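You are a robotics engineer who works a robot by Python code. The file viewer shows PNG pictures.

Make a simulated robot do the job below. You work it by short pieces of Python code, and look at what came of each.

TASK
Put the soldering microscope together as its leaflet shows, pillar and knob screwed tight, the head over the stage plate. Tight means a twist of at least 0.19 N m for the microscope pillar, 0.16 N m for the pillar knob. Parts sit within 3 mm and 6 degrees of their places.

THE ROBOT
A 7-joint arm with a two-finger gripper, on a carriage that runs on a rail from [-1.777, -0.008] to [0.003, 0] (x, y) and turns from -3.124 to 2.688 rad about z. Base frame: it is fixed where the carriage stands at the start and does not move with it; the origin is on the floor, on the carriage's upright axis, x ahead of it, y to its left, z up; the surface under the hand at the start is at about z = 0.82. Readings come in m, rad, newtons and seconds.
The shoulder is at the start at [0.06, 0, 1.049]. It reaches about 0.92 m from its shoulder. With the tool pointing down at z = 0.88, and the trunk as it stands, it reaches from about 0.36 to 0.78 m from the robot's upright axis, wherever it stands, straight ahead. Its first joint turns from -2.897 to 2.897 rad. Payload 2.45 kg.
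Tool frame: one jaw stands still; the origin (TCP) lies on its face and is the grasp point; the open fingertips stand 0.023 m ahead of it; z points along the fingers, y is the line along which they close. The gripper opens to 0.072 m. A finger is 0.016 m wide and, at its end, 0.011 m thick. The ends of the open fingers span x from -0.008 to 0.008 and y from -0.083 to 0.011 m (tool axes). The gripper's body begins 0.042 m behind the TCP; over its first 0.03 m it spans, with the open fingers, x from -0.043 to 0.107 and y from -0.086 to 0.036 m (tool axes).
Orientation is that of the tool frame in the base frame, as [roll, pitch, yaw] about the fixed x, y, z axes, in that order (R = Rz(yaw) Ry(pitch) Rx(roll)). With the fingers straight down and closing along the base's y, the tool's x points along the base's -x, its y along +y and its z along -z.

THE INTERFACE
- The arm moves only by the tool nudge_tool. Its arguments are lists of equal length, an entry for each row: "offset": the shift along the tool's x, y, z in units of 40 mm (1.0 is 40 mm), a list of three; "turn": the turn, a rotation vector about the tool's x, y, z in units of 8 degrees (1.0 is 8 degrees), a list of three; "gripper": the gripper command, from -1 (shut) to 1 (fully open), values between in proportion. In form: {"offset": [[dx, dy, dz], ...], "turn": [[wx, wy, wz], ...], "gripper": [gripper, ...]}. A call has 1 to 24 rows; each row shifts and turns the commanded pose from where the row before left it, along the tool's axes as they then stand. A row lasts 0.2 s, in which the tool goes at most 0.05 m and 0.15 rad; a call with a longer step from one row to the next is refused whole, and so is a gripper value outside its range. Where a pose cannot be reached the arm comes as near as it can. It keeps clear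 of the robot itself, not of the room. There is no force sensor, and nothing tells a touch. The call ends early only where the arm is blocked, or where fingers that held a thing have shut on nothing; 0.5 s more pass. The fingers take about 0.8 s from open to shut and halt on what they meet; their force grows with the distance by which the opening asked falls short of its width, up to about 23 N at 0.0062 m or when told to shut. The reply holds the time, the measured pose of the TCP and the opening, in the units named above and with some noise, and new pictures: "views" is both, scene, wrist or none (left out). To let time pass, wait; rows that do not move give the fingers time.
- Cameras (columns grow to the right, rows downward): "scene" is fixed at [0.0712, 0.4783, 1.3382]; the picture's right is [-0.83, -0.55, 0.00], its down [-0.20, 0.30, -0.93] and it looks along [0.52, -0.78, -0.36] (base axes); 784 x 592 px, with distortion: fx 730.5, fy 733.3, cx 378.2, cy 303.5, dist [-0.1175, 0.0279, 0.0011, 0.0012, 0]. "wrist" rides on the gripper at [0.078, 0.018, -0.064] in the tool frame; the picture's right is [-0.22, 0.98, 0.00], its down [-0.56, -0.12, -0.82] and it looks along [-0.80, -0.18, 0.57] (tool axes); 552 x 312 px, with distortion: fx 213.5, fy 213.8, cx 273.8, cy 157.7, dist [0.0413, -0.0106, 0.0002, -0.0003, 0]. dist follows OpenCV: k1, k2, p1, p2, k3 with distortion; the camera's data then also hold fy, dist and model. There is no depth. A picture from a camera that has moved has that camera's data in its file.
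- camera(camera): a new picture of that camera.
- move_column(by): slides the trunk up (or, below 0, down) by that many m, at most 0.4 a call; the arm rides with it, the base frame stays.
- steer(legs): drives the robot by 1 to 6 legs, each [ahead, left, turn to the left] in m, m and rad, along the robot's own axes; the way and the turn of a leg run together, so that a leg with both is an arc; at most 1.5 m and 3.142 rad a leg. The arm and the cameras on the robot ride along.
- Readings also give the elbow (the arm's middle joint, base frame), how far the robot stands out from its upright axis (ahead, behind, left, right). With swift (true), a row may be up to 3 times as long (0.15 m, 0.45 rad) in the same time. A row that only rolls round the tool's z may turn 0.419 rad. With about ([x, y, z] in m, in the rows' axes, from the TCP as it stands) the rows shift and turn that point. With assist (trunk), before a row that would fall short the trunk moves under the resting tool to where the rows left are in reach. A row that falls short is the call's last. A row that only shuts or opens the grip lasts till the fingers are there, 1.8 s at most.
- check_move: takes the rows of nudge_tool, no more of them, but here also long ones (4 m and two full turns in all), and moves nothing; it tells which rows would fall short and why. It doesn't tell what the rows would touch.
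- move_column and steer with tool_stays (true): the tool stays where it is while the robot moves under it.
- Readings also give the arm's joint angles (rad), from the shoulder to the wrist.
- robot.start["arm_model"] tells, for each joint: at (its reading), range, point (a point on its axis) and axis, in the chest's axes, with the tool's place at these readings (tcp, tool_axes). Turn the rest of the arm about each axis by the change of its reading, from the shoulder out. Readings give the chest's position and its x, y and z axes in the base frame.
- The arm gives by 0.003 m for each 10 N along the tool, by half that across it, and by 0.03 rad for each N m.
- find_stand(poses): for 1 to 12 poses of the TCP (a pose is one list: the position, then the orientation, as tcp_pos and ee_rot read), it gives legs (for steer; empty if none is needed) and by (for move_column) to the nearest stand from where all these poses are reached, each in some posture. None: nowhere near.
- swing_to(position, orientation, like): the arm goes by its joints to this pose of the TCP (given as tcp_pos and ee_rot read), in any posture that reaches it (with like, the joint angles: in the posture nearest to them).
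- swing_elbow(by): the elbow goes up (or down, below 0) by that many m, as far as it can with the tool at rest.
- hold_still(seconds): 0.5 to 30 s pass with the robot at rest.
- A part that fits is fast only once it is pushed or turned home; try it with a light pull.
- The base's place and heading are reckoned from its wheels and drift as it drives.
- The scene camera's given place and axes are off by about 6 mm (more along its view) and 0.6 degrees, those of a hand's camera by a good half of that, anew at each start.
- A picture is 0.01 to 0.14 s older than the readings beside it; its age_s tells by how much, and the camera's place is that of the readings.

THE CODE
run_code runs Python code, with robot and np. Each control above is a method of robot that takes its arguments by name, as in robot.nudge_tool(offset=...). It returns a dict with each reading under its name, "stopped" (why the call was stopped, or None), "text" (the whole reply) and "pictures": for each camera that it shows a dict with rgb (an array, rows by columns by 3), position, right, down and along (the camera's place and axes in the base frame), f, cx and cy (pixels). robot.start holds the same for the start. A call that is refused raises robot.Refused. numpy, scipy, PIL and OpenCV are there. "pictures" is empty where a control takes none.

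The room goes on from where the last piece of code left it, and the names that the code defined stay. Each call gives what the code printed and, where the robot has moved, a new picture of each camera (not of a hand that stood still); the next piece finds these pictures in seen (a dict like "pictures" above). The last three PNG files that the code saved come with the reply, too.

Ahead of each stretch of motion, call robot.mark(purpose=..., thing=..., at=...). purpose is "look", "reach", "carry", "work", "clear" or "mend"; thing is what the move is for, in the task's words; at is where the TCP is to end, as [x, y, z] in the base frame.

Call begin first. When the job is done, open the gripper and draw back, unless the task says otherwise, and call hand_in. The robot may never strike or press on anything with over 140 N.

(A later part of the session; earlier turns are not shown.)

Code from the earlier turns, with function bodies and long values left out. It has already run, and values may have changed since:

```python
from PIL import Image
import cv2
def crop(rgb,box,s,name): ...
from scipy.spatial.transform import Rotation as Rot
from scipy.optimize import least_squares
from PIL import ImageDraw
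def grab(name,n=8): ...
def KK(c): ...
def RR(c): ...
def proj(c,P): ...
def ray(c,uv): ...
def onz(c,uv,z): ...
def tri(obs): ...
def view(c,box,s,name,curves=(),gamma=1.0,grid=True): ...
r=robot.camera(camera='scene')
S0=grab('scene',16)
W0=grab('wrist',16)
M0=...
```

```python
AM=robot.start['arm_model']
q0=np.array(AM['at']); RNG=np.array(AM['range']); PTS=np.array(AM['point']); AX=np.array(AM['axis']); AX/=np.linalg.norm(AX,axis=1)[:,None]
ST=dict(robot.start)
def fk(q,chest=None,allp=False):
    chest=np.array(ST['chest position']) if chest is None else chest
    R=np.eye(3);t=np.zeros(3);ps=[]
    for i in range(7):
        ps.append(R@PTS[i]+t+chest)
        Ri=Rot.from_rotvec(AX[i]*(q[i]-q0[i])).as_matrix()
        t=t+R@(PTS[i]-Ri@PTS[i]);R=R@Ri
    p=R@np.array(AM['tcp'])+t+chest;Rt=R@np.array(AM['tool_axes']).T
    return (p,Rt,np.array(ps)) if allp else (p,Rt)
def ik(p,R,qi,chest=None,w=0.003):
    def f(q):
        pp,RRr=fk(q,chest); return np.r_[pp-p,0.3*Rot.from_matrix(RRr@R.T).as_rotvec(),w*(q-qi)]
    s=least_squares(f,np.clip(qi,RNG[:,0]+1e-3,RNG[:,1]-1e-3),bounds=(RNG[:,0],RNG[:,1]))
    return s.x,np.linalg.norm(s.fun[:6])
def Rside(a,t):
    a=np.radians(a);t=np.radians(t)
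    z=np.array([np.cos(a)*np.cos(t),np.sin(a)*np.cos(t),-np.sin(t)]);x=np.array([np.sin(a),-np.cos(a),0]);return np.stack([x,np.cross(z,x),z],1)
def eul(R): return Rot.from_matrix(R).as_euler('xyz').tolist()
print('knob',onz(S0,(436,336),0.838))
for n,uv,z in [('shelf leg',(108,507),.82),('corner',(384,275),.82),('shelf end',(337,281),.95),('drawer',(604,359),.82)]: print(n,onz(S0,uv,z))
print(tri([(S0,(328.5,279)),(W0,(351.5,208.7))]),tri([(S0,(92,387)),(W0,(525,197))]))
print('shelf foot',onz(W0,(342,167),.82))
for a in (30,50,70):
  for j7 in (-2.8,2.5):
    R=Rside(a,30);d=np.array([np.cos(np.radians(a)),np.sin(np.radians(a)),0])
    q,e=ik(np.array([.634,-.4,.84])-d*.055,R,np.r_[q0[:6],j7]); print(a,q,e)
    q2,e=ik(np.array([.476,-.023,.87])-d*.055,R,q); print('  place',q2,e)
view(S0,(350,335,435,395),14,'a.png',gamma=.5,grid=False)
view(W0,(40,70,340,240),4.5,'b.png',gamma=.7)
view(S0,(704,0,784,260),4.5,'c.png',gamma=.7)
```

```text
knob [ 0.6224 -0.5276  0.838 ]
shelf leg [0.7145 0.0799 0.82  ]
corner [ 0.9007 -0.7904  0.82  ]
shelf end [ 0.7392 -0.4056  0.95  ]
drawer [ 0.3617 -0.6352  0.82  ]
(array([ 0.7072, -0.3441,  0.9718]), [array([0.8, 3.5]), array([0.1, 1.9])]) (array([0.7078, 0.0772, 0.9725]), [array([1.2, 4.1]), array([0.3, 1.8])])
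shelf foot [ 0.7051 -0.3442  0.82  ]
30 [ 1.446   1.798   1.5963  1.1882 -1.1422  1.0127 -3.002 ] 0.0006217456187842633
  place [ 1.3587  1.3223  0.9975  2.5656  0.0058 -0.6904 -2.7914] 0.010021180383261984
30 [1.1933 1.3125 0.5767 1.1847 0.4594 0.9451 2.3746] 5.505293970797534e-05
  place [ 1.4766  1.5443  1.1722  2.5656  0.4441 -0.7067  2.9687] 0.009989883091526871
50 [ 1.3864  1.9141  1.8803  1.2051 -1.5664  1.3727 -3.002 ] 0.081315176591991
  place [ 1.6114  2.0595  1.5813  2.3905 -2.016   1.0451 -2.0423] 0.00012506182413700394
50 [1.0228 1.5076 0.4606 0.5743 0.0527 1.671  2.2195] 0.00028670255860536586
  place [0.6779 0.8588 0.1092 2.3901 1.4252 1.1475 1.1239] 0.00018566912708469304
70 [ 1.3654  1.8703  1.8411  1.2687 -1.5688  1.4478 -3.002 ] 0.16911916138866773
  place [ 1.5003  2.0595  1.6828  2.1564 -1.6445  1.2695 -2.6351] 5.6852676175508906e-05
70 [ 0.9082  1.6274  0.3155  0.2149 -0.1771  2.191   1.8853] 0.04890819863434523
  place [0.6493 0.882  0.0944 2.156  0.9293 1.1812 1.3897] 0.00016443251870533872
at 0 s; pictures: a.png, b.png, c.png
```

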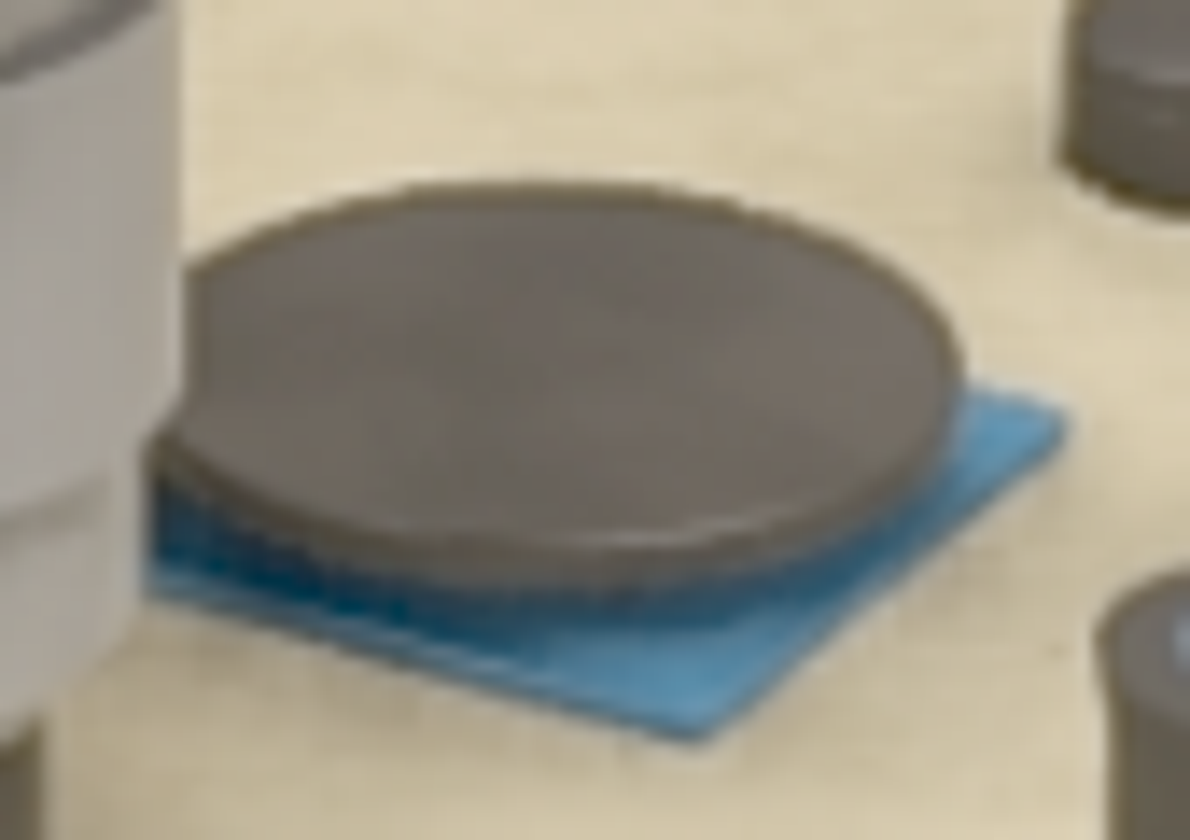

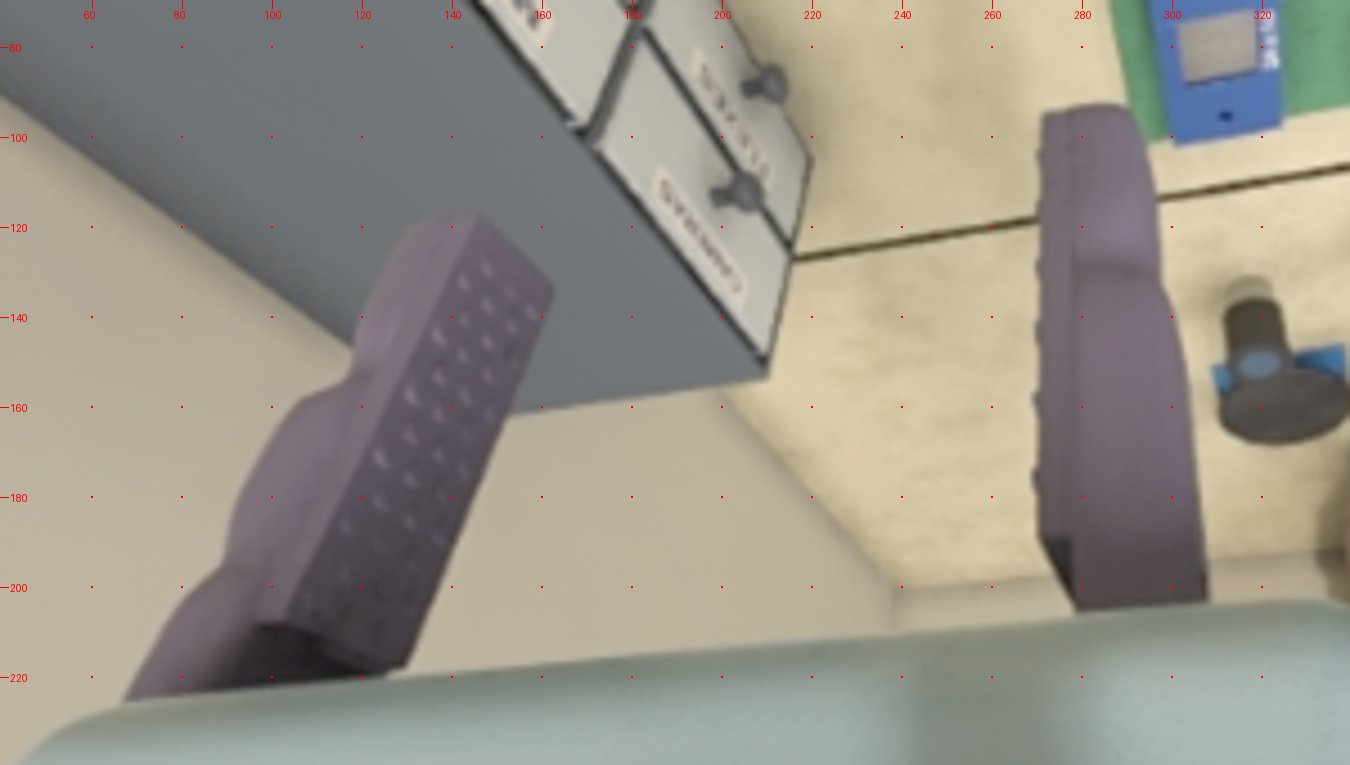

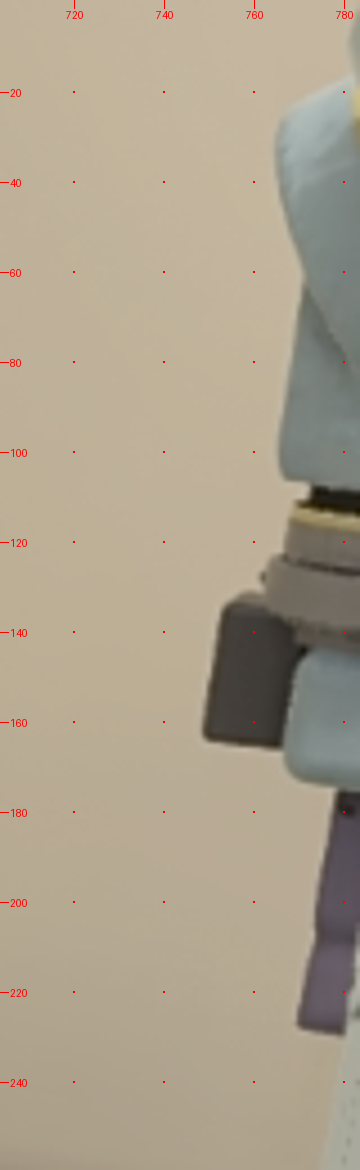

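```python
def pose(r): return np.array(r['tcp_pos']),Rot.from_euler('xyz',r['ee_rot']).as_matrix()
p_s,R_s=pose(robot.start)
w=robot.start['pictures']['wrist']
CT=dict(w); CT['position']=R_s.T@(w['position']-p_s)
for k in ['right','down','along']: CT[k]=R_s.T@w[k]
print({k:CT[k] for k in ['position','right','down','along']})
def onplane(c,uv,p0,n):
    d=ray(c,uv); return c['position']+d*np.dot(np.array(p0)-c['position'],n)/np.dot(d,n)
for uv in [(271,95),(276,94),(282,92.6),(289,93),(292,96),(295,105),(297,120),(297.5,131),(302,145),(305,170),(308,202),(270.7,189),(146,117),(103,208)]:
    print(uv,onplane(CT,uv,[.008,0,0],[1,0,0]))
pT=np.array([.52,-.49,.96]);RT=Rside(40,45)
qT,e=ik(pT,RT,np.array([1.1,1.1,.4,1.3,.3,1.1,2.2]));print(qT,e)
for s in np.linspace(0,1,7): print(fk(q0+(qT-q0)*s)[0])
```

```text
{'position': array([ 0.0774,  0.0183, -0.0638]), 'right': array([-0.2173,  0.976 , -0.0016]), 'down': array([-0.5602, -0.1261, -0.8188]), 'along': array([-0.7993, -0.1771,  0.5742])}
(271, 95) [0.008  0.0015 0.0255]
(276, 94) [0.008  0.0041 0.0256]
(282, 92.6) [0.008  0.0073 0.0258]
(289, 93) [0.008  0.0108 0.0245]
(292, 96) [0.008  0.0122 0.0218]
(295, 105) [0.008  0.0133 0.015 ]
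(297, 120) [0.008  0.0136 0.0051]
(297.5, 131) [ 0.008   0.0134 -0.0015]
(302, 145) [ 0.008   0.0148 -0.0094]
(305, 170) [ 0.008   0.015  -0.0214]
(308, 202) [ 0.008   0.0149 -0.0342]
(270.7, 189) [ 0.008   0.0017 -0.0278]
(146, 117) [ 0.008  -0.0712  0.0256]
(103, 208) [ 0.008  -0.0704 -0.0283]
[1.128  1.0858 0.2858 1.0025 0.1468 1.4522 2.3787] 5.2698089988090665e-05
[ 0.1342 -0.4554  1.1475]
[ 0.2    -0.4847  1.1204]
[ 0.2681 -0.5036  1.0899]
[ 0.3362 -0.5124  1.0575]
[ 0.4021 -0.5119  1.0245]
[ 0.4639 -0.5038  0.9918]
[ 0.52 -0.49  0.96]
at 0 s; pictures: none, as the robot has not moved
```

```python
robot.mark(purpose='reach',thing='stage plate',at=[.6,-.43,.835])
r=robot.swing_to(position=pT.tolist(),orientation=eul(RT),like=qT.tolist())
print(r['text'])
ST.update(r)
CMD=[pT.copy(),RT.copy()]
W1=grab('wrist',12);S1=grab('scene',8)
view(W1,(0,0,552,312),2.6,'a.png',gamma=.8)
```

```text
clock: 6.8
tcp_pos: [0.5209, -0.4895, 0.9596]
ee_rot: [-2.354, -0.002, -0.868]
opening: 0.072
joint angles: [1.1, 1.08, 0.218, 1.002, 0.199, 1.477, 2.337]
elbow: [0.2364, -0.3302, 1.2079]
trunk travel left (down, up): [-0.532, 0.058]
robot x, y, heading: [0.0006, 0.0023, -0.002]
stands out: [0.582, 1.988, 0.219, 0.631]
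chest position: [-0.0005, 0.0006, 1.0503]
chest axes: [[1.0, 0.0, 0.0], [0.0, 1.0, 0.0001], [0.0, -0.0001, 1.0]]
at 7 s; pictures: scene, wrist, a.png
```

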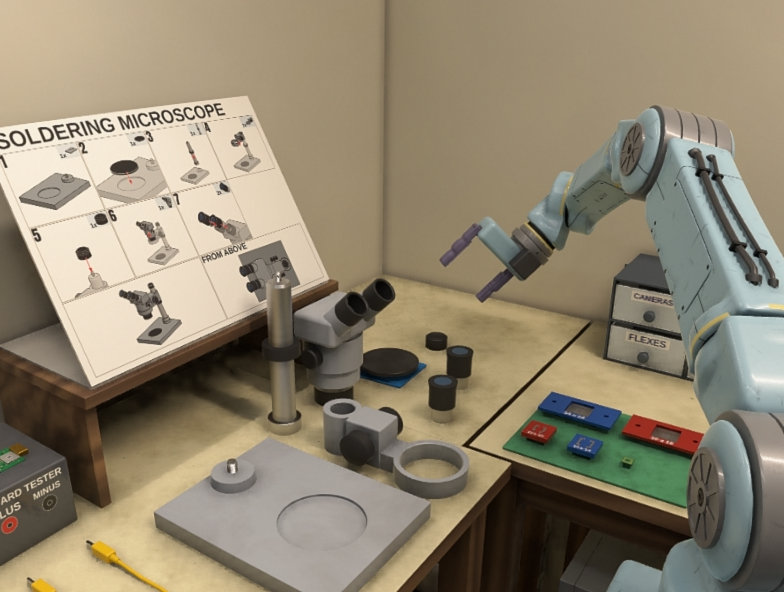

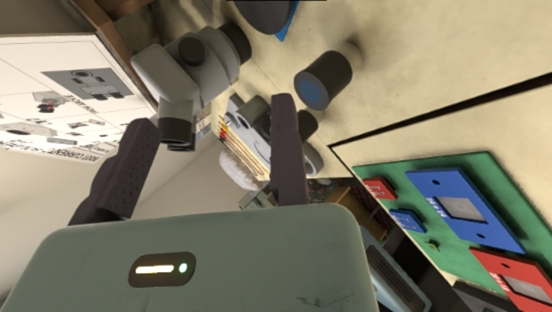

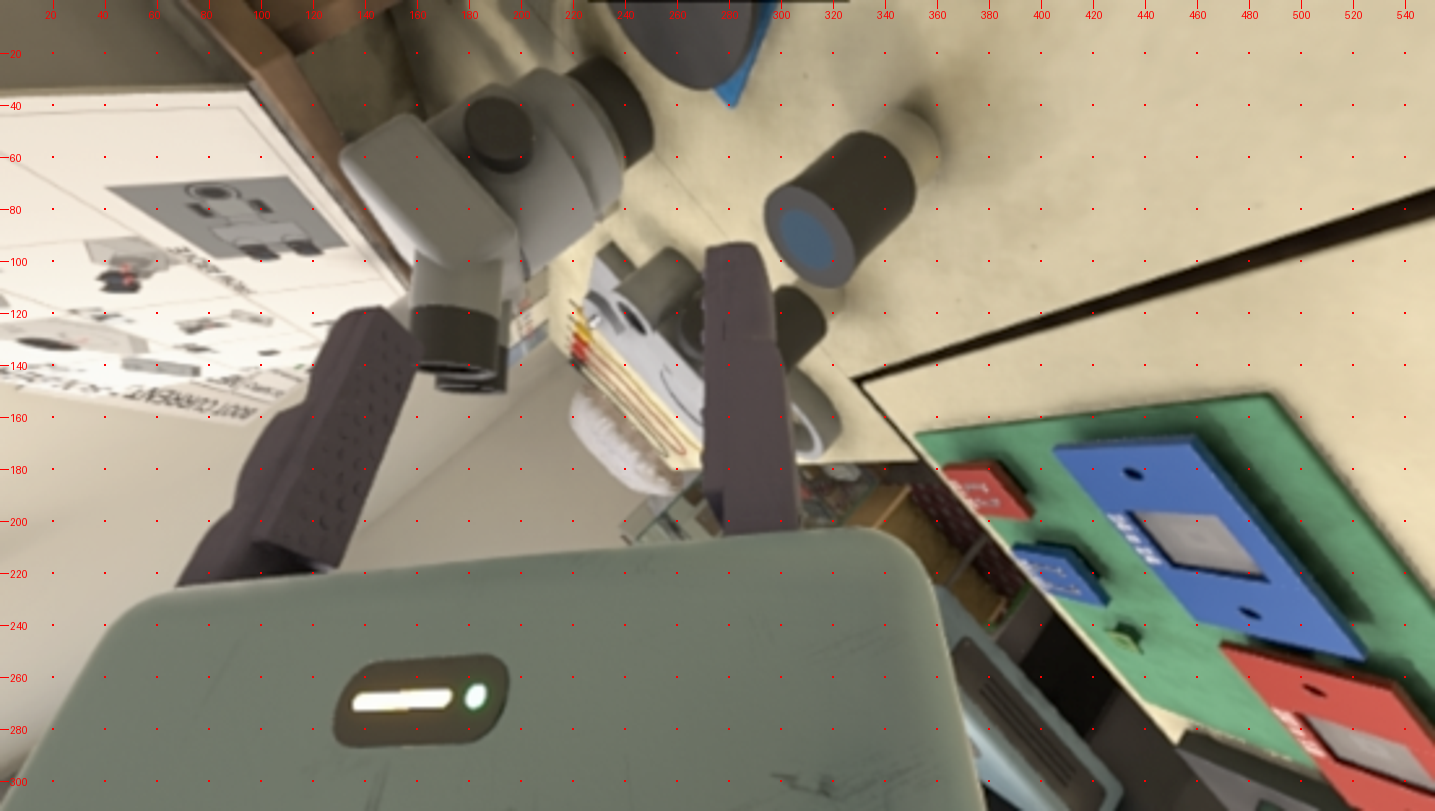

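```python
view(S1,(430,150,610,315),7,'a.png',gamma=.7)
view(W1,(120,0,370,160),6,'b.png',gamma=.7)
view(W1,(320,130,552,312),6,'c.png',gamma=.8)
```

```text
at 7 s; pictures: a.png, b.png, c.png
```

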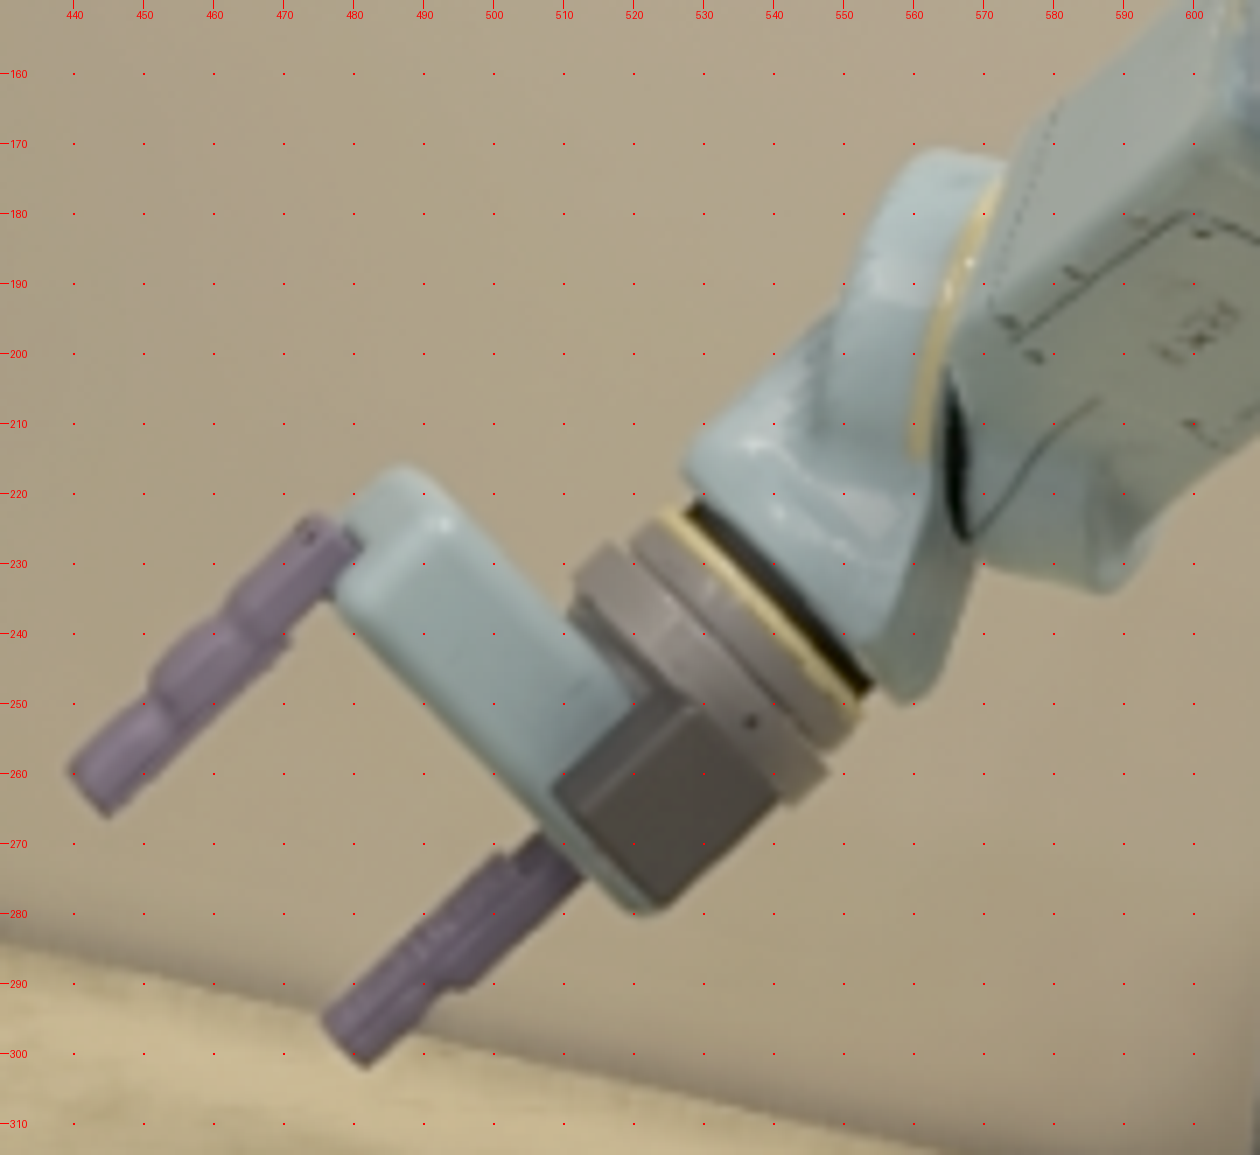

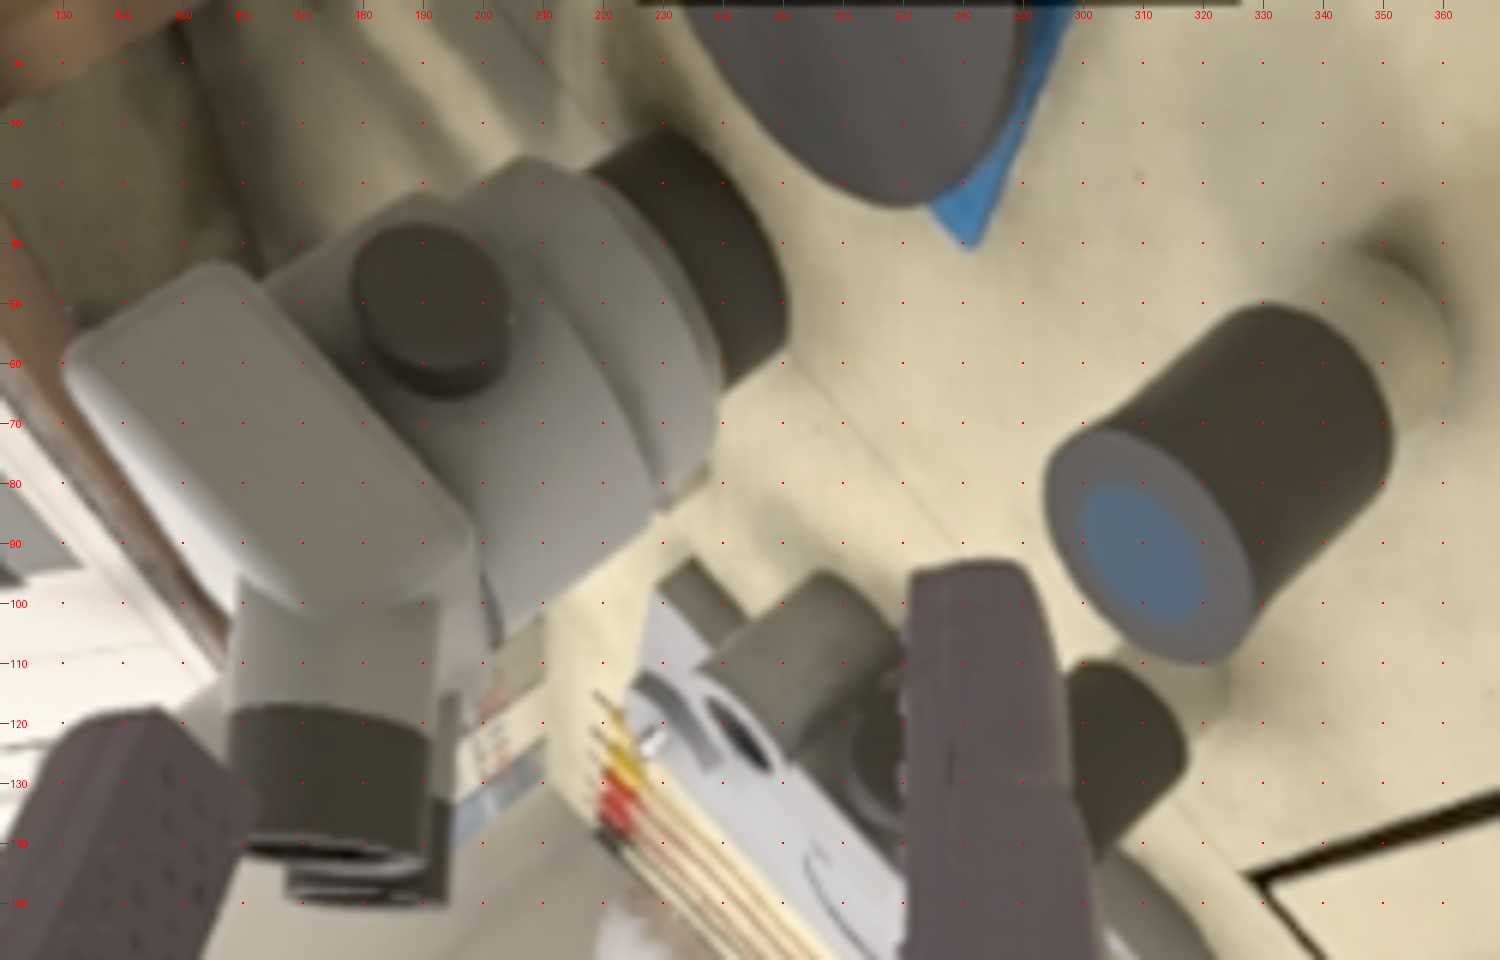

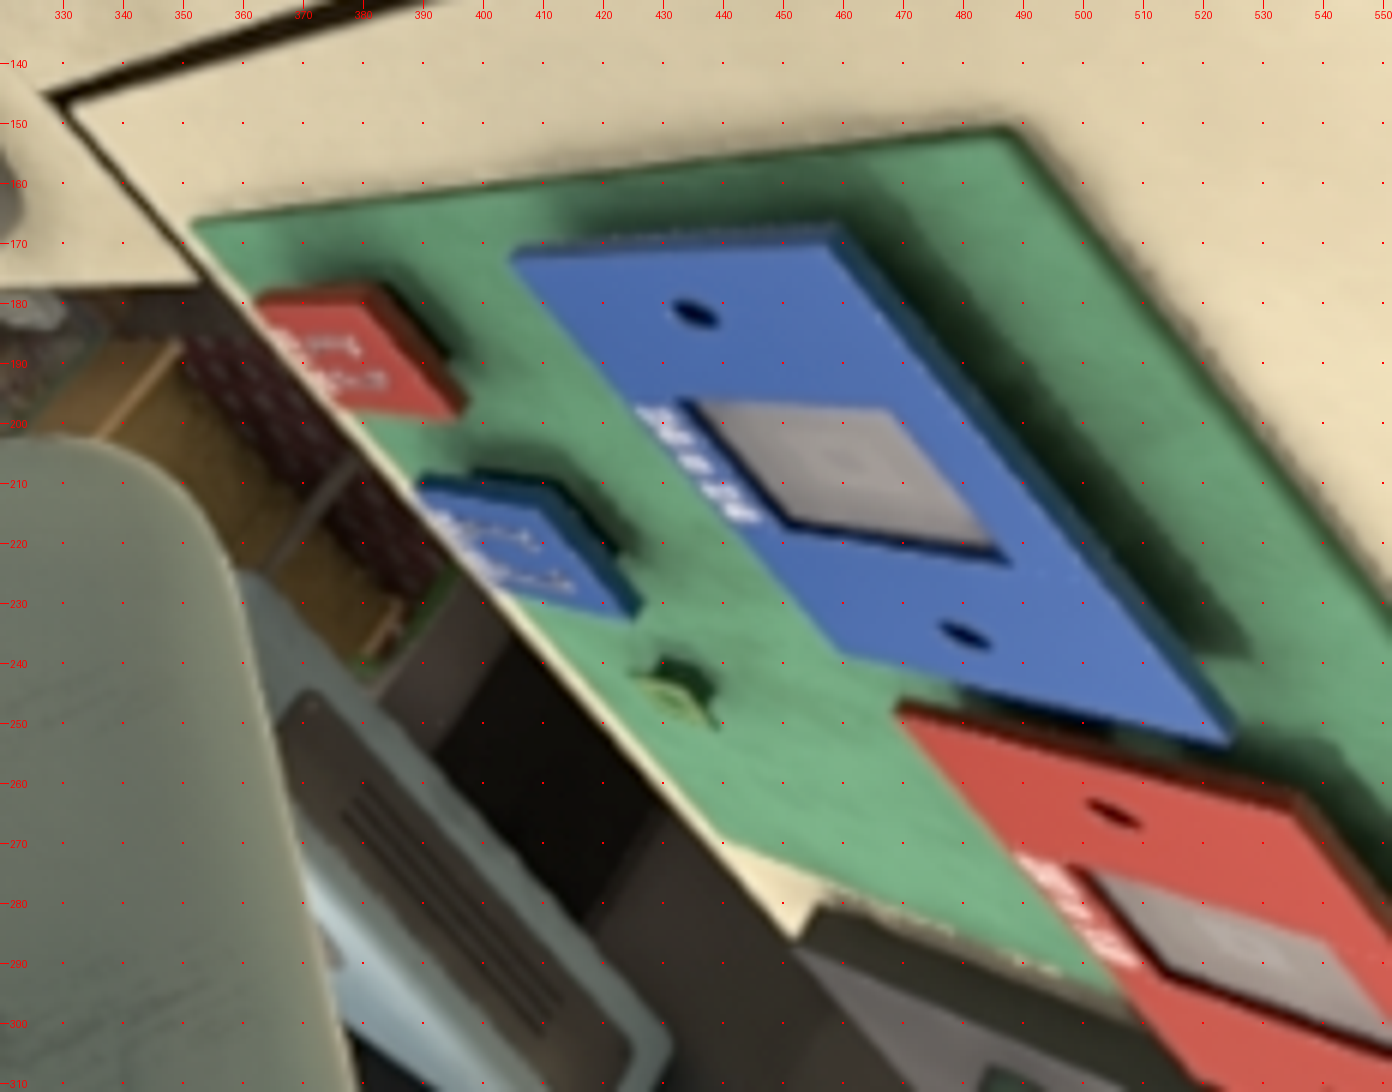

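```python
view(S0,(490,380,720,515),6,'a.png',gamma=.8)
view(W0,(270,0,400,115),10,'b.png',gamma=.8)
view(S0,(190,220,345,320),8,'c.png',gamma=1)
```

```text
at 7 s; pictures: a.png, b.png, c.png
```

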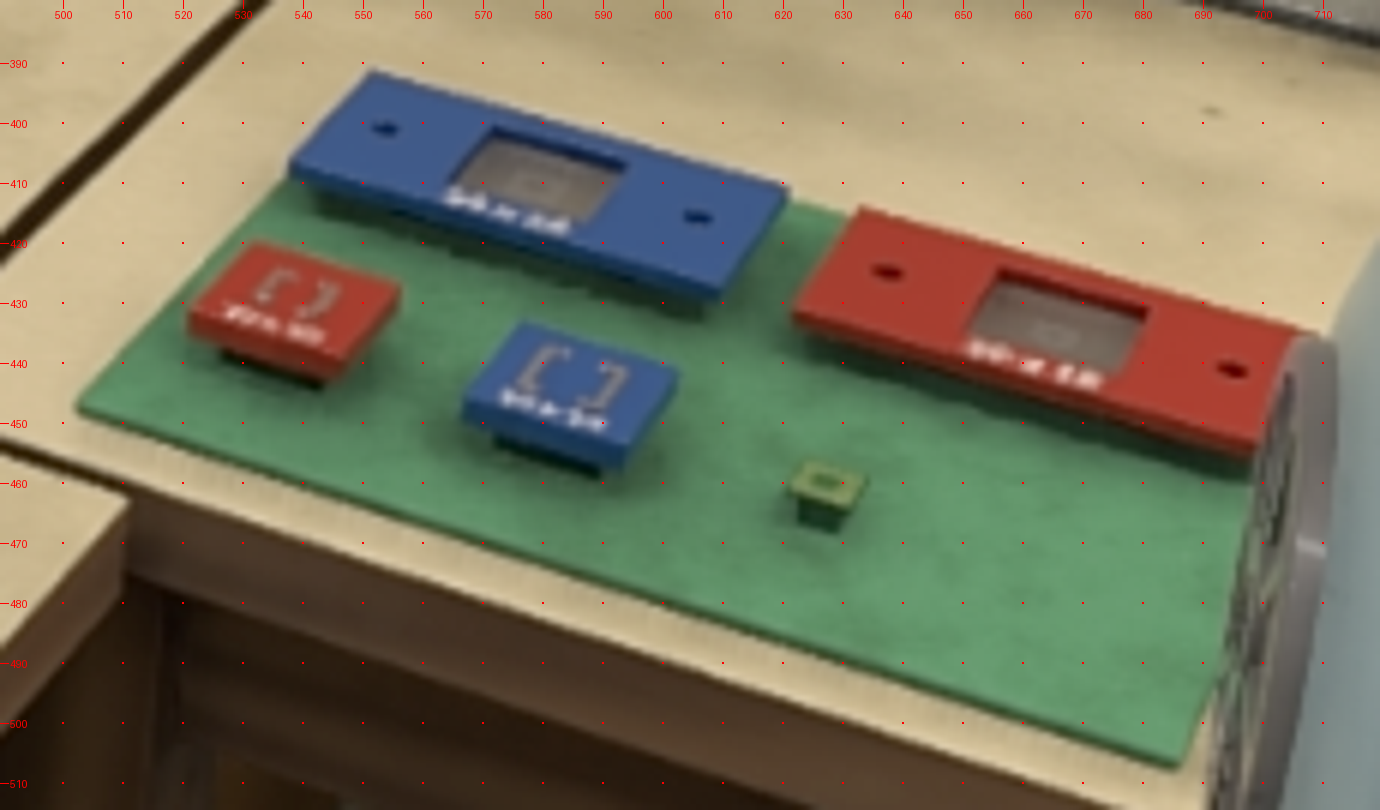

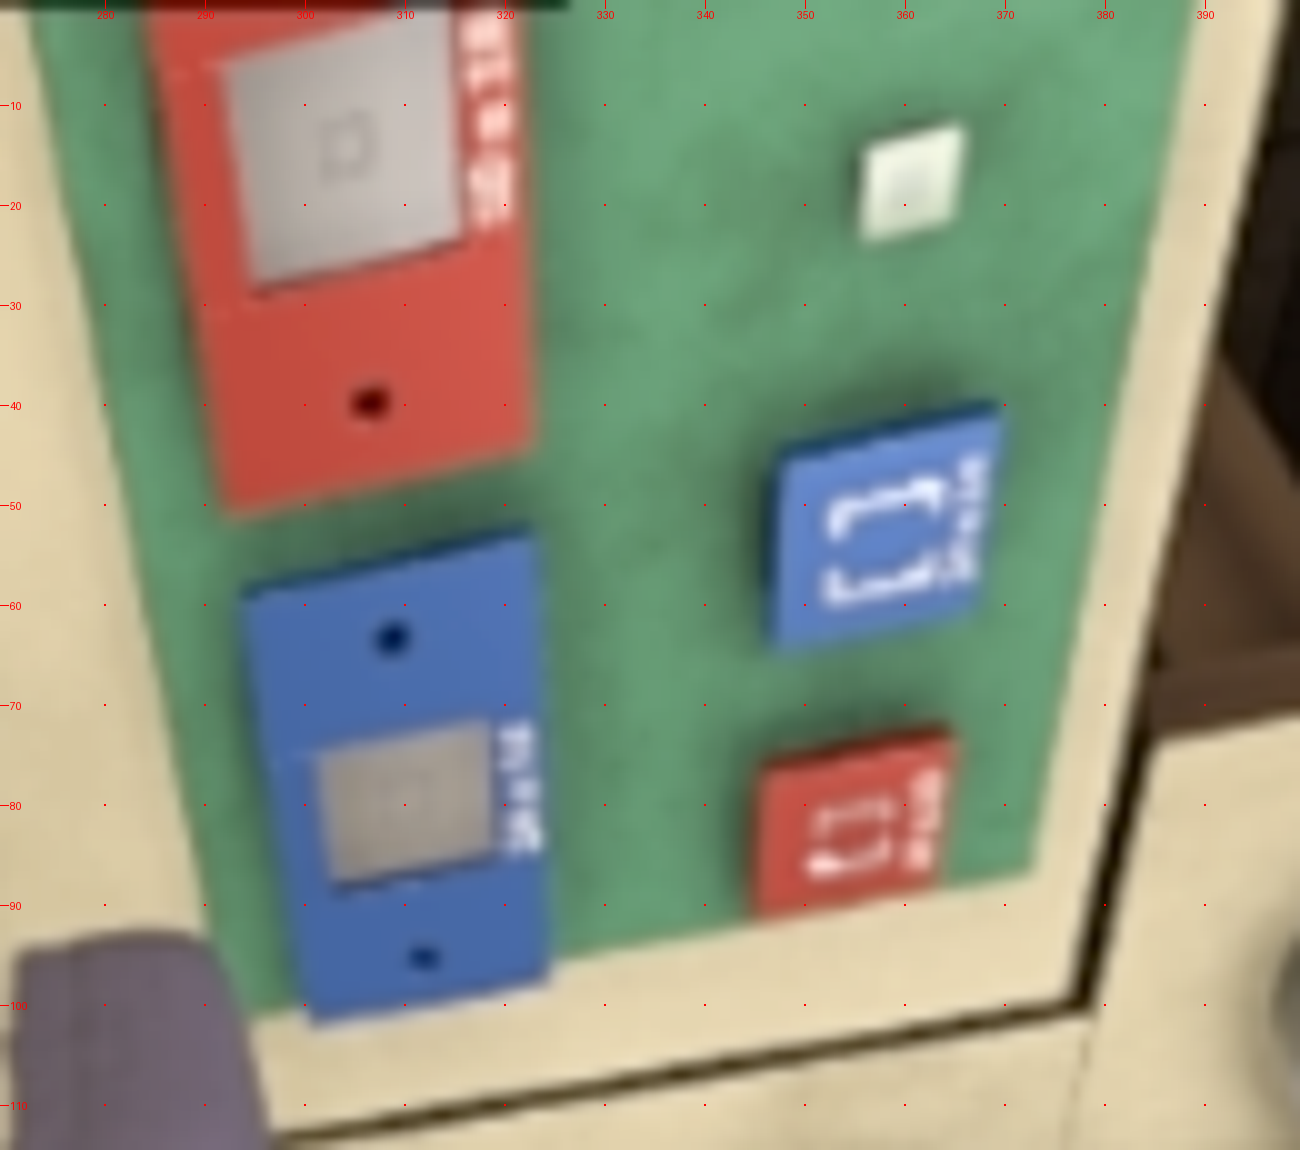

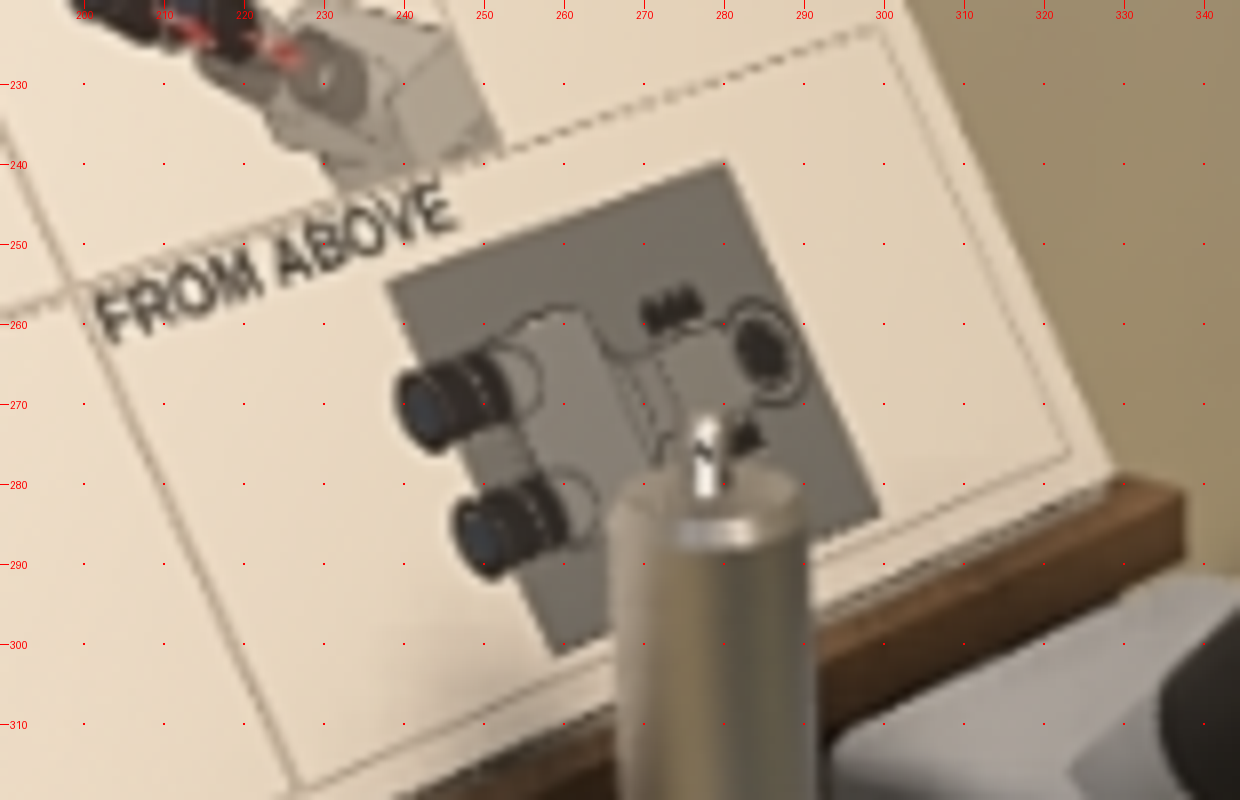

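```python
view(W0,(345,185,552,312),6.5,'a.png',gamma=1.5)
view(W1,(20,20,170,120),8,'b.png',gamma=1.3)
rs=[robot.camera(camera='wrist')['pictures']['wrist'] for i in range(20)]
print(np.std([q['position'] for q in rs],0),np.std([q['along'] for q in rs],0))
r=robot.check_move(offset=[[0,0,0]],turn=[[0,0,0]],gripper=[1]);print(r)
```

```text
[0. 0. 0.] [0. 0. 0.]
{'stopped': None, 'text': 'every row is in reach', 'every row is in reach': '', 'pictures': {}}
at 7 s; pictures: scene, wrist, a.png, b.png
```

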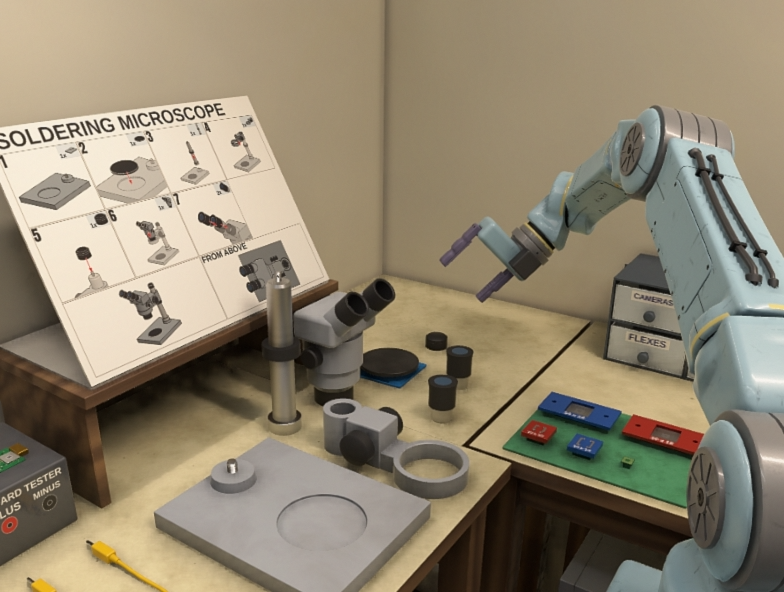

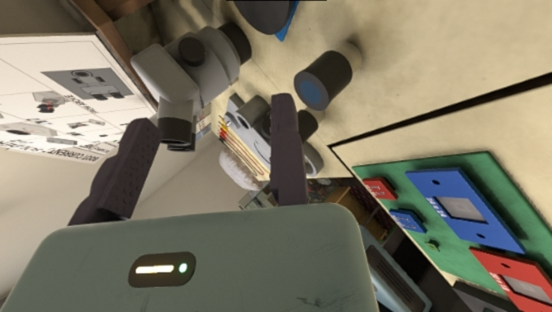

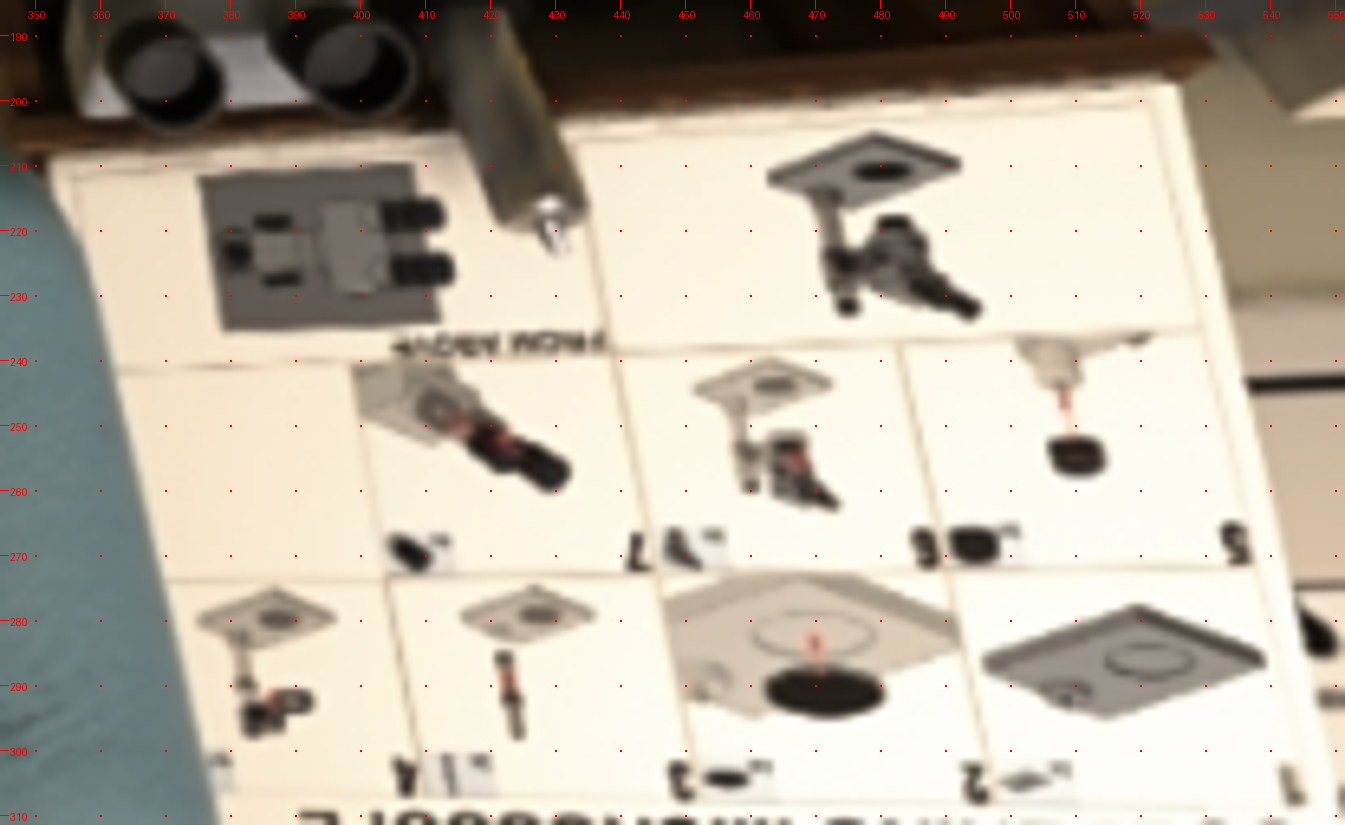

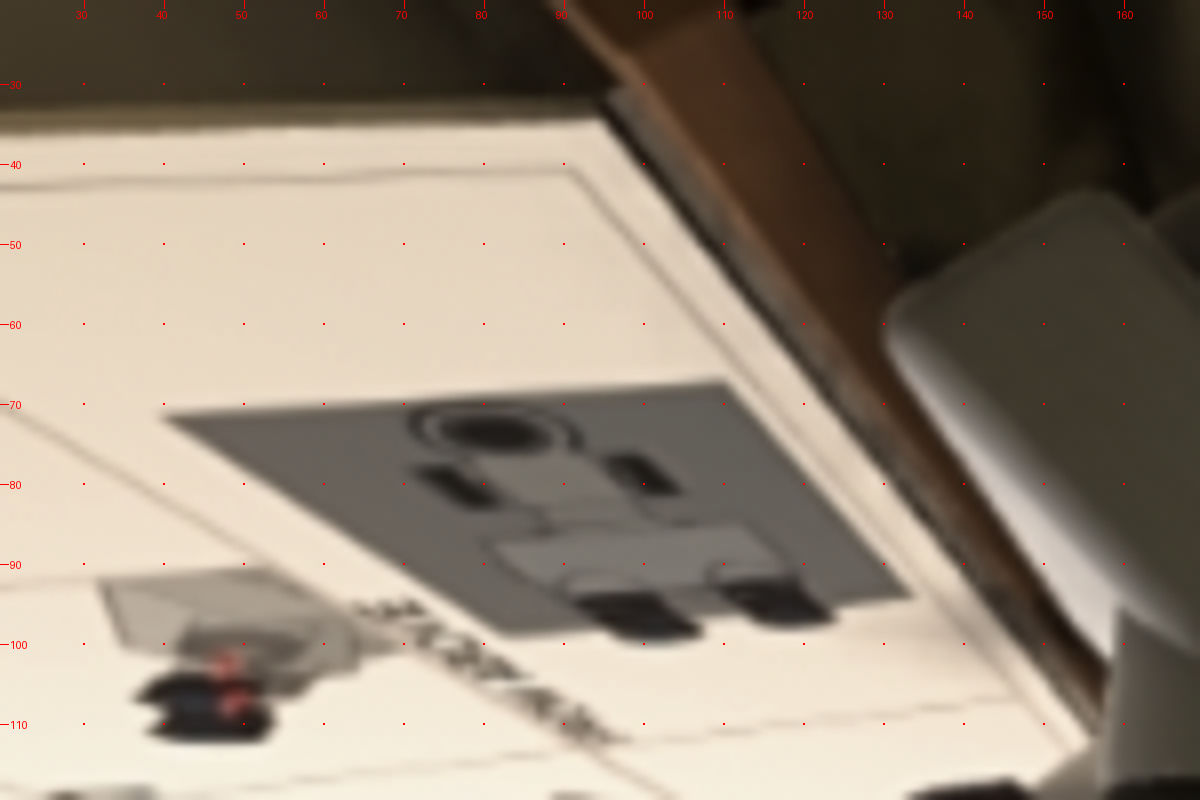

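```python
p1,R1=pose(ST)
print(R1.T@(W1['position']-p1), RR(W1)@R1, R_s.T@(W0['position']-p_s), W0['position'],w['position'], fk(np.array(ST['joint angles']))[0])
W0['tp'],W0['tR']=p_s,R_s; W1['tp'],W1['tR']=p1,R1
VIEWS={'W0':W0,'W1':W1}
OBS={k:{'S':a,'W0':b} for k,(a,b) in M0.items() if k not in ('ring','plate')}
OBS['baseB']['W1']=(228.7,97.2);OBS['ep2']['W1']=(309.6,91.7);OBS['blue1']['W1']=(281,42);OBS['bore']['W1']=(242.8,122.2)
OBS.update({'h1':{'S':(553.6,400.9),'W0':(311.9,95.2),'W1':(435.4,181.8)},'h2':{'S':(605.6,415.6),'W0':(308.7,63.3),'W1':(480.2,235.4)},'h3':{'S':(637.4,424.8),'W0':(306.5,39.7),'W1':(505,265.1)},
'g1':{'S':(502,447),'W0':(372.6,87),'W1':(351,166.4)},'t2':{'S':(468.5,444.8),'W0':(376.2,99),'W1':(331,147.2)},
'l1':{'S':(280,239.3),'W0':(378.7,235.7),'W1':(39.3,71.3)},'l2':{'S':(299.7,283.9),'W0':(375,211.6),'W1':(110.2,67)},'l3':{'S':(259,301.7),'W0':(408,209.6),'W1':(134,94.2)},'l4':{'S':(237.4,254.8),'W0':(412.5,234.3),'W1':(82.5,99.2)},
'l5':{'S':(323.3,276.2),'W0':(355.5,212),'W1':(91,40.8)},'l6':{'S':(199.5,255.3),'W0':(438.7,238.9),'W1':(91.5,112.8)}})
TOBS=[([.008,-.072,.023],(146,117)),([-.008,-.072,.023],(163,133.5)),([.008,0,.023],(271,94.5))]   # tool points in the wrist camera
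SOBS=[(p1,R1,[0,.0055,.023],(478.3,298.5)),(p1,R1,[0,-.0775,.023],(441.8,263))]  # tool points in the scene camera
def corr(c,x):
    c=dict(c);R=RR(c);c['position']=c['position']+R.T@x[:3];R=Rot.from_rotvec(x[3:6]).as_matrix()@R
    c['right'],c['down'],c['along']=R;return c
def BA(verbose=True):
    global XS,XW,XV,PT
    names=[k for k in OBS if len(OBS[k])>1];vs=list(VIEWS)
    raw=dict(VIEWS,S=S0)
    P0=np.array([tri([(raw[v],uv) for v,uv in OBS[k].items()])[0] for k in names])
    def f(x,det=False):
        cams={'S':corr(S0,x[:6])}
        for i,v in enumerate(vs): cams[v]=corr(corr(VIEWS[v],x[6:12]),x[12+6*i:18+6*i])
        P=x[12+6*len(vs):].reshape(-1,3);res=[];dd={}
        for v,c in cams.items():
            idx=[i for i,k in enumerate(names) if v in OBS[k]]
            if not idx: continue
            e=proj(c,P[idx])-np.array([OBS[names[i]][v] for i in idx]);res.append(e.ravel()/.35)
            dd[v]=(np.sqrt((e**2).mean()).round(2),[(names[i],ee.round(1)) for i,ee in zip(idx,e) if np.abs(ee).max()>.8])
        ct=corr(CT,x[6:12]);e=proj(ct,[a for a,b in TOBS])-np.array([b for a,b in TOBS]);res.append(e.ravel()/1.);dd['T']=e
        e=proj(cams['S'],[p+R@np.array(a) for p,R,a,b in SOBS])-np.array([o[3] for o in SOBS]);res.append(e.ravel()/.7);dd['ST']=e
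        res+= [x[:3]/.006,x[3:6]/.01,x[6:9]/.003,x[9:12]/.006]
        for i in range(len(vs)): res+=[x[12+6*i:15+6*i]/.0003,x[15+6*i:18+6*i]/.001]
        return dd if det else np.concatenate(res)
    s=least_squares(f,np.r_[np.zeros(12+6*len(vs)),P0.ravel()],x_scale=.001,loss='soft_l1',f_scale=2)
    x=s.x;XS=x[:6];XW=x[6:12];XV={v:x[12+6*i:18+6*i] for i,v in enumerate(vs)};PT=dict(zip(names,x[12+6*len(vs):].reshape(-1,3)))
    sd=np.sqrt(np.diag(np.linalg.inv(s.jac.T@s.jac)))
    print('XS',XS,sd[:6]);print('XW',XW,sd[6:12]);print(f(x,True))
    if verbose:
        for i,k in enumerate(names): print(k,PT[k],sd[12+6*len(vs)+3*i:][:3])
BA()
cS=lambda c: corr(c,XS)
cW=lambda c: corr(c,XW)
```

```text
[ 0.0781  0.0173 -0.0622] [[-0.2171  0.9761 -0.0012]
 [-0.5601 -0.1255 -0.8188]
 [-0.7994 -0.1771  0.574 ]] [ 0.0774  0.0183 -0.0638] [ 0.0573 -0.4364  1.2097] [ 0.0573 -0.4364  1.2097] [ 0.5197 -0.4888  0.9606]
XS [-0.0022  0.005   0.0047 -0.0028  0.0023  0.0087] [0.0037 0.0033 0.0022 0.0031 0.0034 0.0016]
XW [-0.0004  0.0022 -0.0027  0.0071 -0.0014  0.001 ] [0.0007 0.0005 0.0007 0.002  0.0024 0.0022]
{'S': (np.float64(0.12), []), 'W0': (np.float64(0.23), []), 'W1': (np.float64(0.12), []), 'T': array([[ 0.0356, -1.2607],
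       [ 0.9688,  0.3763],
       [-2.3232, -0.302 ]]), 'ST': array([[ 0.4415, -0.1009],
       [ 0.9922, -0.2107]])}
baseA [ 0.3999 -0.1157  0.8391] [0.0008 0.001  0.001 ]
baseAb [ 0.4    -0.1156  0.8195] [0.0008 0.001  0.001 ]
baseB [ 0.6384 -0.115   0.8409] [0.0011 0.0012 0.0009]
baseC [0.6371 0.0747 0.8408] [0.0015 0.0015 0.001 ]
stud [ 0.6086 -0.0204  0.8657] [0.0013 0.0013 0.001 ]
bore [ 0.5695 -0.1814  0.8741] [0.0008 0.001  0.0008]
ep1 [ 0.4998 -0.3176  0.8765] [0.0008 0.0009 0.0008]
ep2 [ 0.5267 -0.417   0.8771] [0.0005 0.0008 0.0006]
tubeL [ 0.5918 -0.2443  0.9918] [0.001  0.0011 0.0008]
tubeR [ 0.5919 -0.309   0.9913] [0.001  0.0011 0.0008]
ptop [ 0.6628 -0.1746  1.0407] [0.0013 0.0013 0.0008]
blue1 [ 0.5934 -0.357   0.8232] [0.0006 0.0009 0.0008]
blue2 [ 0.6001 -0.4464  0.8225] [0.0011 0.0014 0.0011]
blk1 [ 0.501  -0.1626  0.8736] [0.0009 0.001  0.0009]
blk2 [ 0.5019 -0.2057  0.8728] [0.0008 0.001  0.0009]
tcorner [ 0.3704 -0.2698  0.8178] [0.0007 0.0008 0.0009]
h1 [ 0.375  -0.4216  0.8362] [0.0006 0.0006 0.0007]
h2 [ 0.2989 -0.4223  0.8362] [0.0007 0.0006 0.0007]
h3 [ 0.2547 -0.4226  0.8359] [0.0007 0.0007 0.0008]
g1 [ 0.3938 -0.2917  0.8214] [0.0006 0.0007 0.0008]
t2 [ 0.4349 -0.2769  0.8178] [0.0006 0.0008 0.0008]
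l1 [ 0.7503 -0.2786  1.0439] [0.0011 0.0013 0.0007]
l2 [ 0.716  -0.2785  0.9839] [0.0009 0.0012 0.0007]
l3 [ 0.7152 -0.1919  0.9842] [0.0011 0.0013 0.0008]
l4 [ 0.7498 -0.1914  1.0437] [0.0012 0.0014 0.0007]
l5 [ 0.7142 -0.3312  0.9811] [0.0009 0.0012 0.0006]
l6 [ 0.7568 -0.1306  1.0572] [0.0014 0.0015 0.0008]
at 7 s; pictures: none, as the robot has not moved
```

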